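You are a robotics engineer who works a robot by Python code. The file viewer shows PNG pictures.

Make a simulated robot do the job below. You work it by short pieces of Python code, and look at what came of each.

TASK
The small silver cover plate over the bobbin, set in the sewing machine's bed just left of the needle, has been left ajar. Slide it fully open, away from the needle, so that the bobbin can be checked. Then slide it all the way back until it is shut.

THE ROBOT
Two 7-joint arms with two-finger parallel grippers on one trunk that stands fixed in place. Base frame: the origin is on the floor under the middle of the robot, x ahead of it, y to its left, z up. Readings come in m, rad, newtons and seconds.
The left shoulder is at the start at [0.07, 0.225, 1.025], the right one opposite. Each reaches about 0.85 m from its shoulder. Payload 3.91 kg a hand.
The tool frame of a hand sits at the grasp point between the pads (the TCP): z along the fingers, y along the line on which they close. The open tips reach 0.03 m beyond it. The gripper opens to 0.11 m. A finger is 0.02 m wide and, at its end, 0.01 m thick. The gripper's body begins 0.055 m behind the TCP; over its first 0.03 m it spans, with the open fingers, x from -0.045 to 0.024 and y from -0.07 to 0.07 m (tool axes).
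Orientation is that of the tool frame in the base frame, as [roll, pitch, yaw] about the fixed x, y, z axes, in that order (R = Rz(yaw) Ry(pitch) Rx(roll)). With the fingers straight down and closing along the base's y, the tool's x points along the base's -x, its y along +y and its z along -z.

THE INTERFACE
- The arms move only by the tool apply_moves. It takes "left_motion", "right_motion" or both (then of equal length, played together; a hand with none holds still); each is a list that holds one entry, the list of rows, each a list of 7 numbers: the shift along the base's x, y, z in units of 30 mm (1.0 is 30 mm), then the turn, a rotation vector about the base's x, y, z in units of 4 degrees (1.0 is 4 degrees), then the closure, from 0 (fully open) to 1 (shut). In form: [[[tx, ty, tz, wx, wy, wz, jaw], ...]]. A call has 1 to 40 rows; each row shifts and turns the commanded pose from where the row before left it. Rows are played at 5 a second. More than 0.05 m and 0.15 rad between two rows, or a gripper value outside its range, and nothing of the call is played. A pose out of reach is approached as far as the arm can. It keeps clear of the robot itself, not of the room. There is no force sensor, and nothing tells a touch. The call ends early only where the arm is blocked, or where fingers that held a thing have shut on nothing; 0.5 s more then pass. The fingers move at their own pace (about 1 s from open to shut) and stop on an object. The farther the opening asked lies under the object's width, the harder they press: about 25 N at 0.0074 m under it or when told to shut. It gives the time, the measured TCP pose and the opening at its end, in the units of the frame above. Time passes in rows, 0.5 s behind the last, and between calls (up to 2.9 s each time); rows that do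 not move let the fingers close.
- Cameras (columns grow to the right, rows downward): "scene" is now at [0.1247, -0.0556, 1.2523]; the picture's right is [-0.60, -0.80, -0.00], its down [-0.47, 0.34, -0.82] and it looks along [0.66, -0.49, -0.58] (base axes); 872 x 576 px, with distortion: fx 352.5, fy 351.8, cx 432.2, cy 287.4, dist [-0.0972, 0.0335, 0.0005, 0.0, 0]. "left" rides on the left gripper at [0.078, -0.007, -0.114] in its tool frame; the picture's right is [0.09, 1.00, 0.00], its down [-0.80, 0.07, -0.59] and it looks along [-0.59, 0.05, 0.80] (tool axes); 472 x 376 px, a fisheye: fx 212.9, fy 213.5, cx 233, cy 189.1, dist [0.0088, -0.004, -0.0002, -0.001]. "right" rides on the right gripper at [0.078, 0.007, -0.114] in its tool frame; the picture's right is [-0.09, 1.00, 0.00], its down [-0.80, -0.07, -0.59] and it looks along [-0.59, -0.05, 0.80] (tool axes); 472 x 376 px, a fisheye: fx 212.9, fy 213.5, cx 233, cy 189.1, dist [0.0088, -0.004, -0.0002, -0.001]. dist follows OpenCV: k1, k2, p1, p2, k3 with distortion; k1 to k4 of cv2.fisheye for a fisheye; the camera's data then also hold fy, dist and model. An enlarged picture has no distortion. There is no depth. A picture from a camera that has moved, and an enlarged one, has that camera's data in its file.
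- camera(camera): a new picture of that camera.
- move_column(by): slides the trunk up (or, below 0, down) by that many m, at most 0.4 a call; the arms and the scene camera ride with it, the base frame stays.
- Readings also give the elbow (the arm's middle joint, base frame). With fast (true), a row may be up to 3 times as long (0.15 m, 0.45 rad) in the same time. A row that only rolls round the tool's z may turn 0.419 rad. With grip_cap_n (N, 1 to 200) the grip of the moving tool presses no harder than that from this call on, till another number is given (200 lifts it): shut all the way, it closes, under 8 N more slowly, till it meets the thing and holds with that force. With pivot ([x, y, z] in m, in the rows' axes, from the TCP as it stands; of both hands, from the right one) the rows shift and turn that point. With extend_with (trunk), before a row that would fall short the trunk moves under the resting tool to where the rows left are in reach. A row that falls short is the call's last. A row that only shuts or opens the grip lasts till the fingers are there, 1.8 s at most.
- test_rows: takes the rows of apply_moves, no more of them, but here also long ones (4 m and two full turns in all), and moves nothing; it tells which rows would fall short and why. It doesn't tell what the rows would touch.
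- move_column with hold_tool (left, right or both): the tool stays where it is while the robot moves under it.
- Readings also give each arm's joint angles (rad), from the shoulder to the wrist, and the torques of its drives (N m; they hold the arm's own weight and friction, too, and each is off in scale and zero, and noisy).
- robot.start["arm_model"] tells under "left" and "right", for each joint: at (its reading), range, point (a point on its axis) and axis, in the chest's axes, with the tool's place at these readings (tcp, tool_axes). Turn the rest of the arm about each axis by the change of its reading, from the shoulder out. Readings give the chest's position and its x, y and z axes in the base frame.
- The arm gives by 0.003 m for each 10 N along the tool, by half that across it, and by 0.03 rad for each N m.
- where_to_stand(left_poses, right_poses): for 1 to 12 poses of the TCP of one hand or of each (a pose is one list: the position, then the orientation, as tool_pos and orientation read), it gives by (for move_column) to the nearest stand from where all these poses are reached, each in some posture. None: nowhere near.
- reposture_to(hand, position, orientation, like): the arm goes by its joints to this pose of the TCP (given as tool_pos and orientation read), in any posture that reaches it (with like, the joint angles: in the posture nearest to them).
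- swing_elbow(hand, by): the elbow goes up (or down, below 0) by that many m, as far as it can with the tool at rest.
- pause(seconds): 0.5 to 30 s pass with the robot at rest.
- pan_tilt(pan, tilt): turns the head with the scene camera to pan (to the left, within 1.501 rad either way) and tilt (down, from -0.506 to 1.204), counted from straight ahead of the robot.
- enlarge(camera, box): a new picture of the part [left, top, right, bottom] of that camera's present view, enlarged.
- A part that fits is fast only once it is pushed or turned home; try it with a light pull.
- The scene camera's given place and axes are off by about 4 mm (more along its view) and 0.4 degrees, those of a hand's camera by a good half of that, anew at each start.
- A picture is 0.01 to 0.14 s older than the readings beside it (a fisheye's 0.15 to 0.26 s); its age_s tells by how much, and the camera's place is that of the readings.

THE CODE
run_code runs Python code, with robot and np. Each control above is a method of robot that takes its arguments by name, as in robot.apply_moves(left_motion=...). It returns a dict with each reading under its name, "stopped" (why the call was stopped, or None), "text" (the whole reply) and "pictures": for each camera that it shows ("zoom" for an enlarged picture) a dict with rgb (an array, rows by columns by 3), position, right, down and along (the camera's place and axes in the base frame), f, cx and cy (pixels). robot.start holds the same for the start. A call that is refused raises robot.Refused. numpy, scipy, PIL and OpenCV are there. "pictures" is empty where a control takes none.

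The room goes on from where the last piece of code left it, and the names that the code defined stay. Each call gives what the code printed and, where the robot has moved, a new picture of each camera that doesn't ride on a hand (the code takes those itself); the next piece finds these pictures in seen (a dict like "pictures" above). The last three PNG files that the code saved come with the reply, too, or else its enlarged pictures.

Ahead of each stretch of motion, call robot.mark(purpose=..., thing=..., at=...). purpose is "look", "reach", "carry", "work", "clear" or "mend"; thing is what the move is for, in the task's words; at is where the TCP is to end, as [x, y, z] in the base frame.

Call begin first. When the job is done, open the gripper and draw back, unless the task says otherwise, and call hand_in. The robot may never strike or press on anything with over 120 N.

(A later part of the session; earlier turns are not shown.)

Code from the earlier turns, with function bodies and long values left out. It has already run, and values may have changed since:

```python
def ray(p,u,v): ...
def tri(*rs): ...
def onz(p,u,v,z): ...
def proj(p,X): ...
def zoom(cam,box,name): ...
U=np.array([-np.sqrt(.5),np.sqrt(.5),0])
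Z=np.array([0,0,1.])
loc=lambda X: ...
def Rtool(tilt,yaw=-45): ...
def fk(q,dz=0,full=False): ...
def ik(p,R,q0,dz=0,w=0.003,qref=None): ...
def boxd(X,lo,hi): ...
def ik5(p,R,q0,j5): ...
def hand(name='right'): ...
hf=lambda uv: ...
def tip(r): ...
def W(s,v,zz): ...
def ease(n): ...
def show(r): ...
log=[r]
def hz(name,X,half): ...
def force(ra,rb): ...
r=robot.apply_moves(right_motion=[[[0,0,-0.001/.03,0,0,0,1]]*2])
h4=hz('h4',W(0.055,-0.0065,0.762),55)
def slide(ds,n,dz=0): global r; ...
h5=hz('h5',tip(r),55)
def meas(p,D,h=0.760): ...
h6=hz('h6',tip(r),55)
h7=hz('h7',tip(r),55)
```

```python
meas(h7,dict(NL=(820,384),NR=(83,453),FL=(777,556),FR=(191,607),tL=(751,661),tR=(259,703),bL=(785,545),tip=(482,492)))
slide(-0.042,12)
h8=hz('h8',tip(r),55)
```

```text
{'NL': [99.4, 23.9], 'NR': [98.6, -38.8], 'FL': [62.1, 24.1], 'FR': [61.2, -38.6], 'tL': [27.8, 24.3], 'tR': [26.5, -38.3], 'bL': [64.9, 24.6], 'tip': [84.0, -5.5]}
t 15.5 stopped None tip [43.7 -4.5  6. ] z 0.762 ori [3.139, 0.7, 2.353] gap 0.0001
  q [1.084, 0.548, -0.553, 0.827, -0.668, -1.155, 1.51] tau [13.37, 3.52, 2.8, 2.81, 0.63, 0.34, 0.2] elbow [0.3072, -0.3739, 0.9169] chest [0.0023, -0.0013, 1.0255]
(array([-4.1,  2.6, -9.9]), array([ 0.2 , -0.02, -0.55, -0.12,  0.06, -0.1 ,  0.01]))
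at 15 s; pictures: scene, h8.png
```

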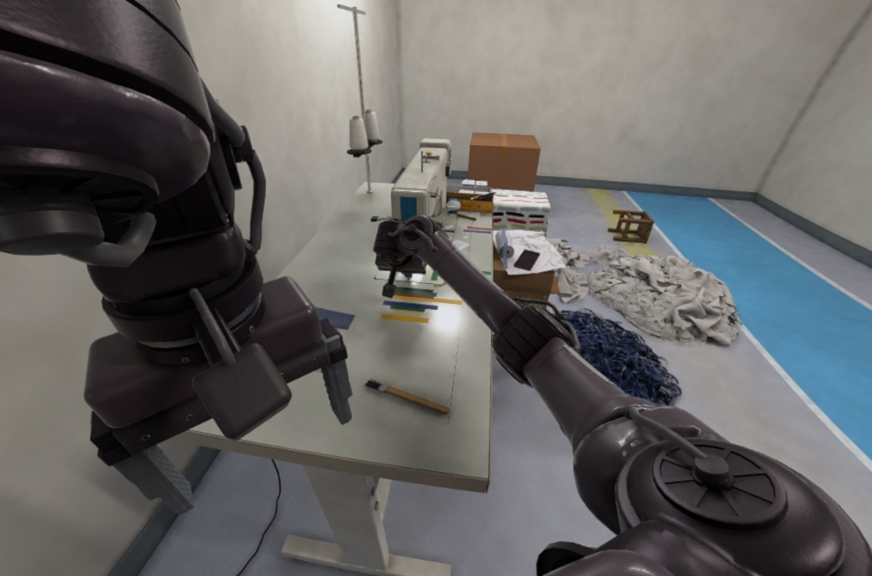

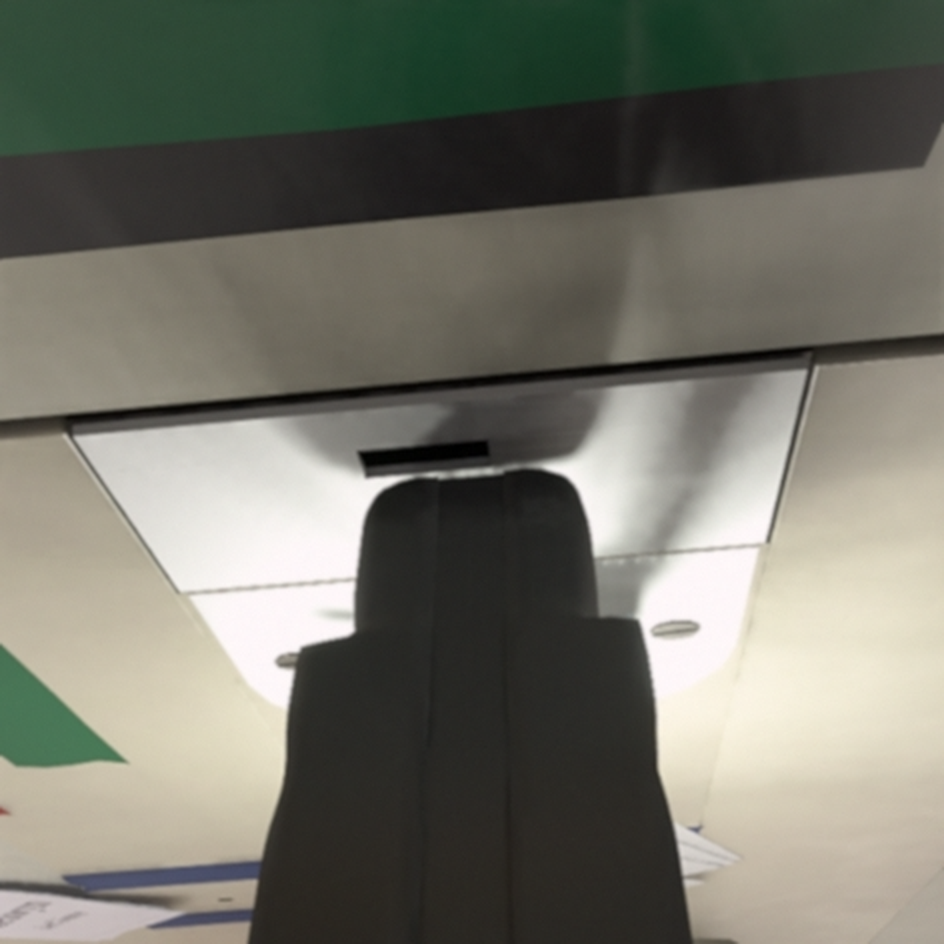

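```python
meas(h8,dict(NL=(808,368),NR=(73,436),FL=(766,544),FR=(180,593),bL=(816,366),bR=(64,433),tip=(474,474)))
steps=[(0,.006,1),(0,.009,1),(.002,.012,1),(.010,.014,.8),(.018,.014,.6),(.022,.014,.4),(.022,.012,.2),(.018,.009,0),(.012,.006,0),(.006,.003,0)]
rows=[list((U*a+Z*b)/.03)+[0,0,0,j] for a,b,j in steps]
t=robot.test_rows(right_motion=[rows])['text'];print(t)
if 'every row' in t:
    robot.mark(purpose='clear',thing='bobbin cover plate',at=(np.array(r['right_tool_pos'])+np.array(rows)[:,:3].sum(0)*.03).tolist())
    r=robot.apply_moves(right_motion=[rows]);log.append(r);show(r)
    R9=hand()
    h9=hz('h9',W(0.035,-0.007,0.76),36)
    s9=zoom('scene',[375,245,455,298],'s9')
```

```text
{'NL': [61.1, 24.4], 'NR': [60.3, -37.6], 'FL': [23.7, 24.7], 'FR': [23.4, -37.4], 'bL': [61.3, 25.1], 'bR': [61.0, -38.1], 'tip': [46.3, -4.3]}
every row is in reach
t 17.9 stopped None tip [152.6  -4.4  98.2] z 0.8542 ori [3.14, 0.698, 2.355] gap 0.1099
  q [0.894, 0.297, 0.031, 1.34, -1.182, -1.785, 1.691] tau [17.94, 2.84, 1.75, 5.68, 0.72, -0.21, 0.12] elbow [0.3056, -0.3129, 0.8618] chest [0.0033, -0.0014, 1.025]
at 18 s; pictures: scene, right.png, h9.png, s9.png
```

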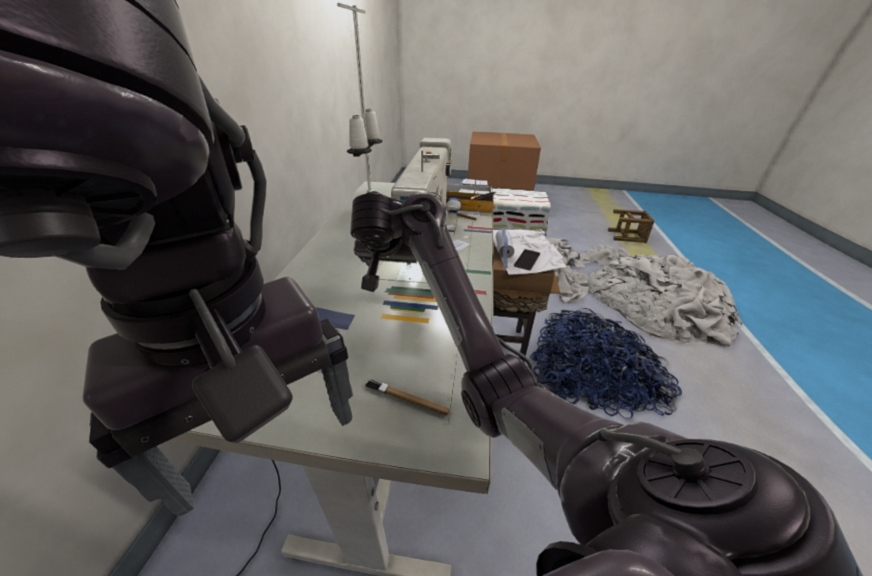

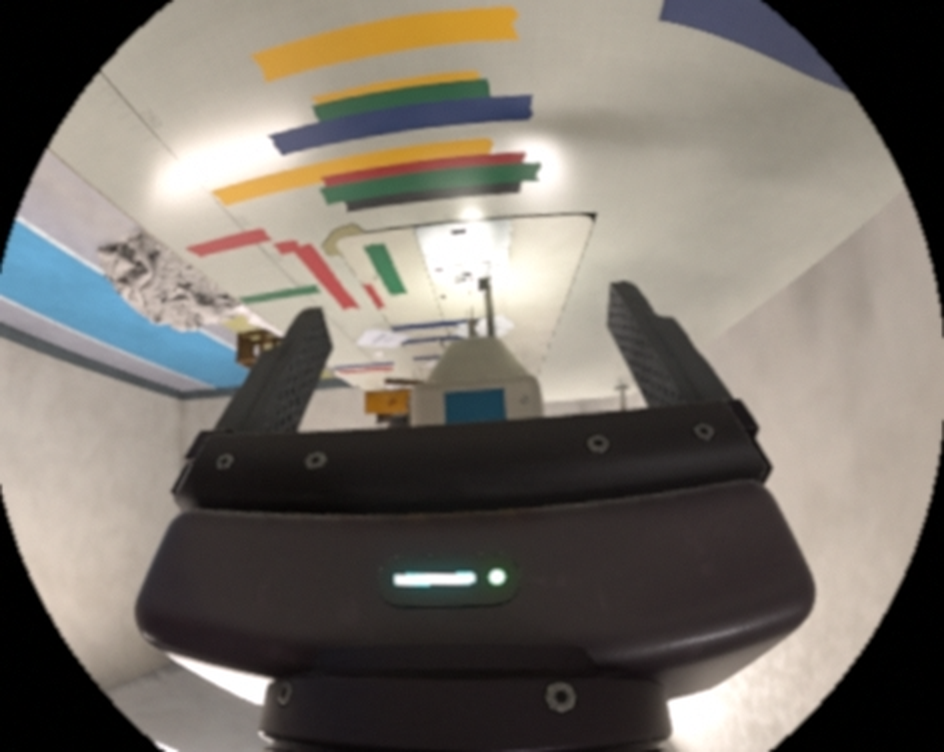

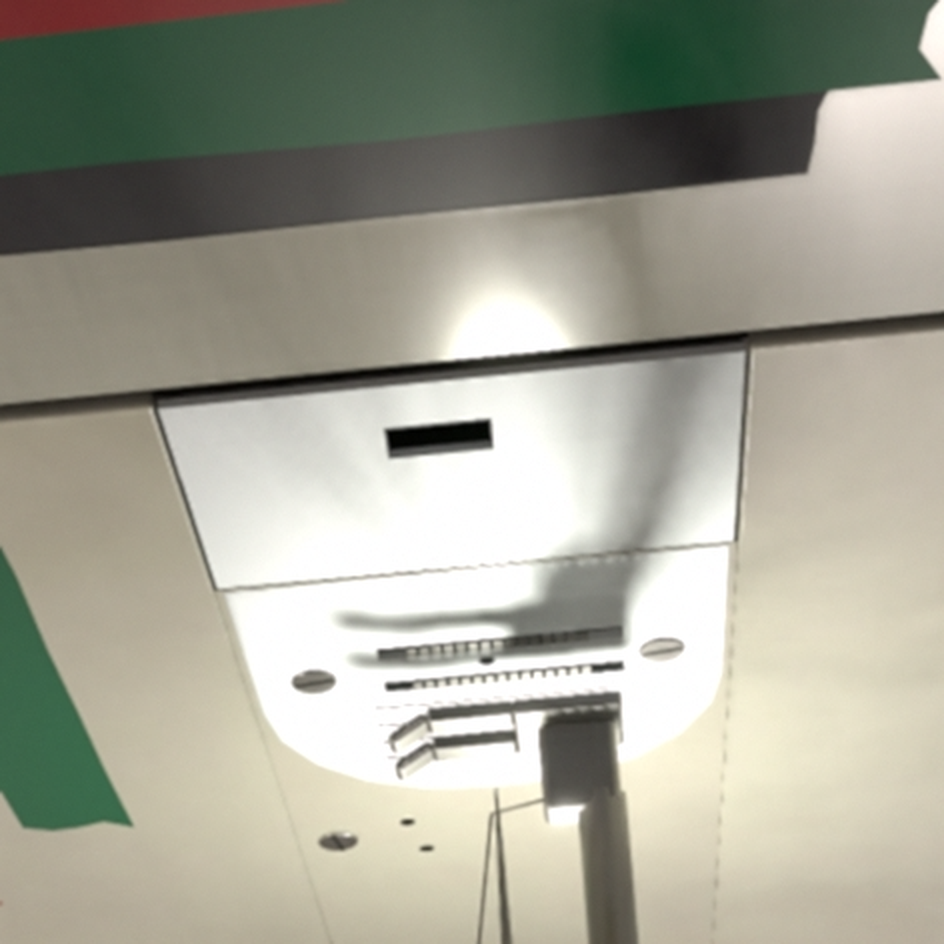

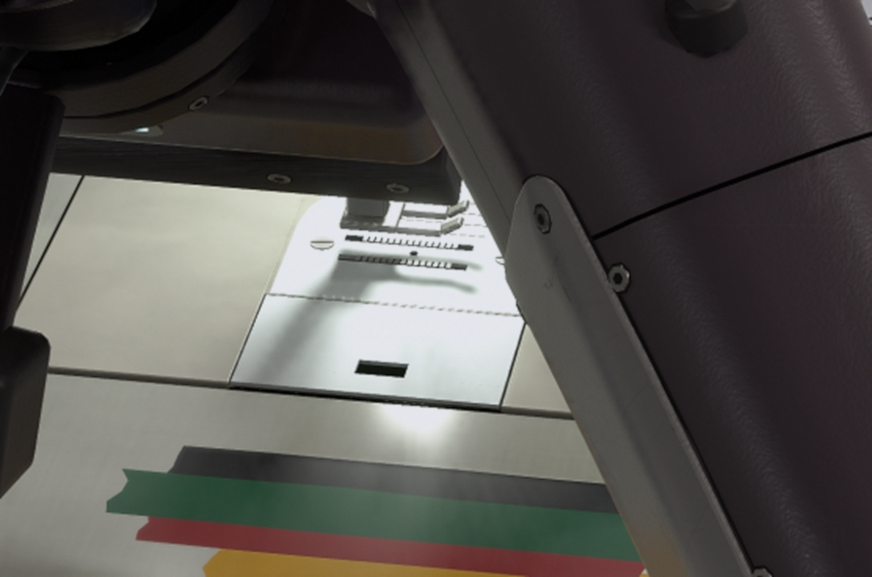

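Request:
hand_in()

```text
Handed in.
```

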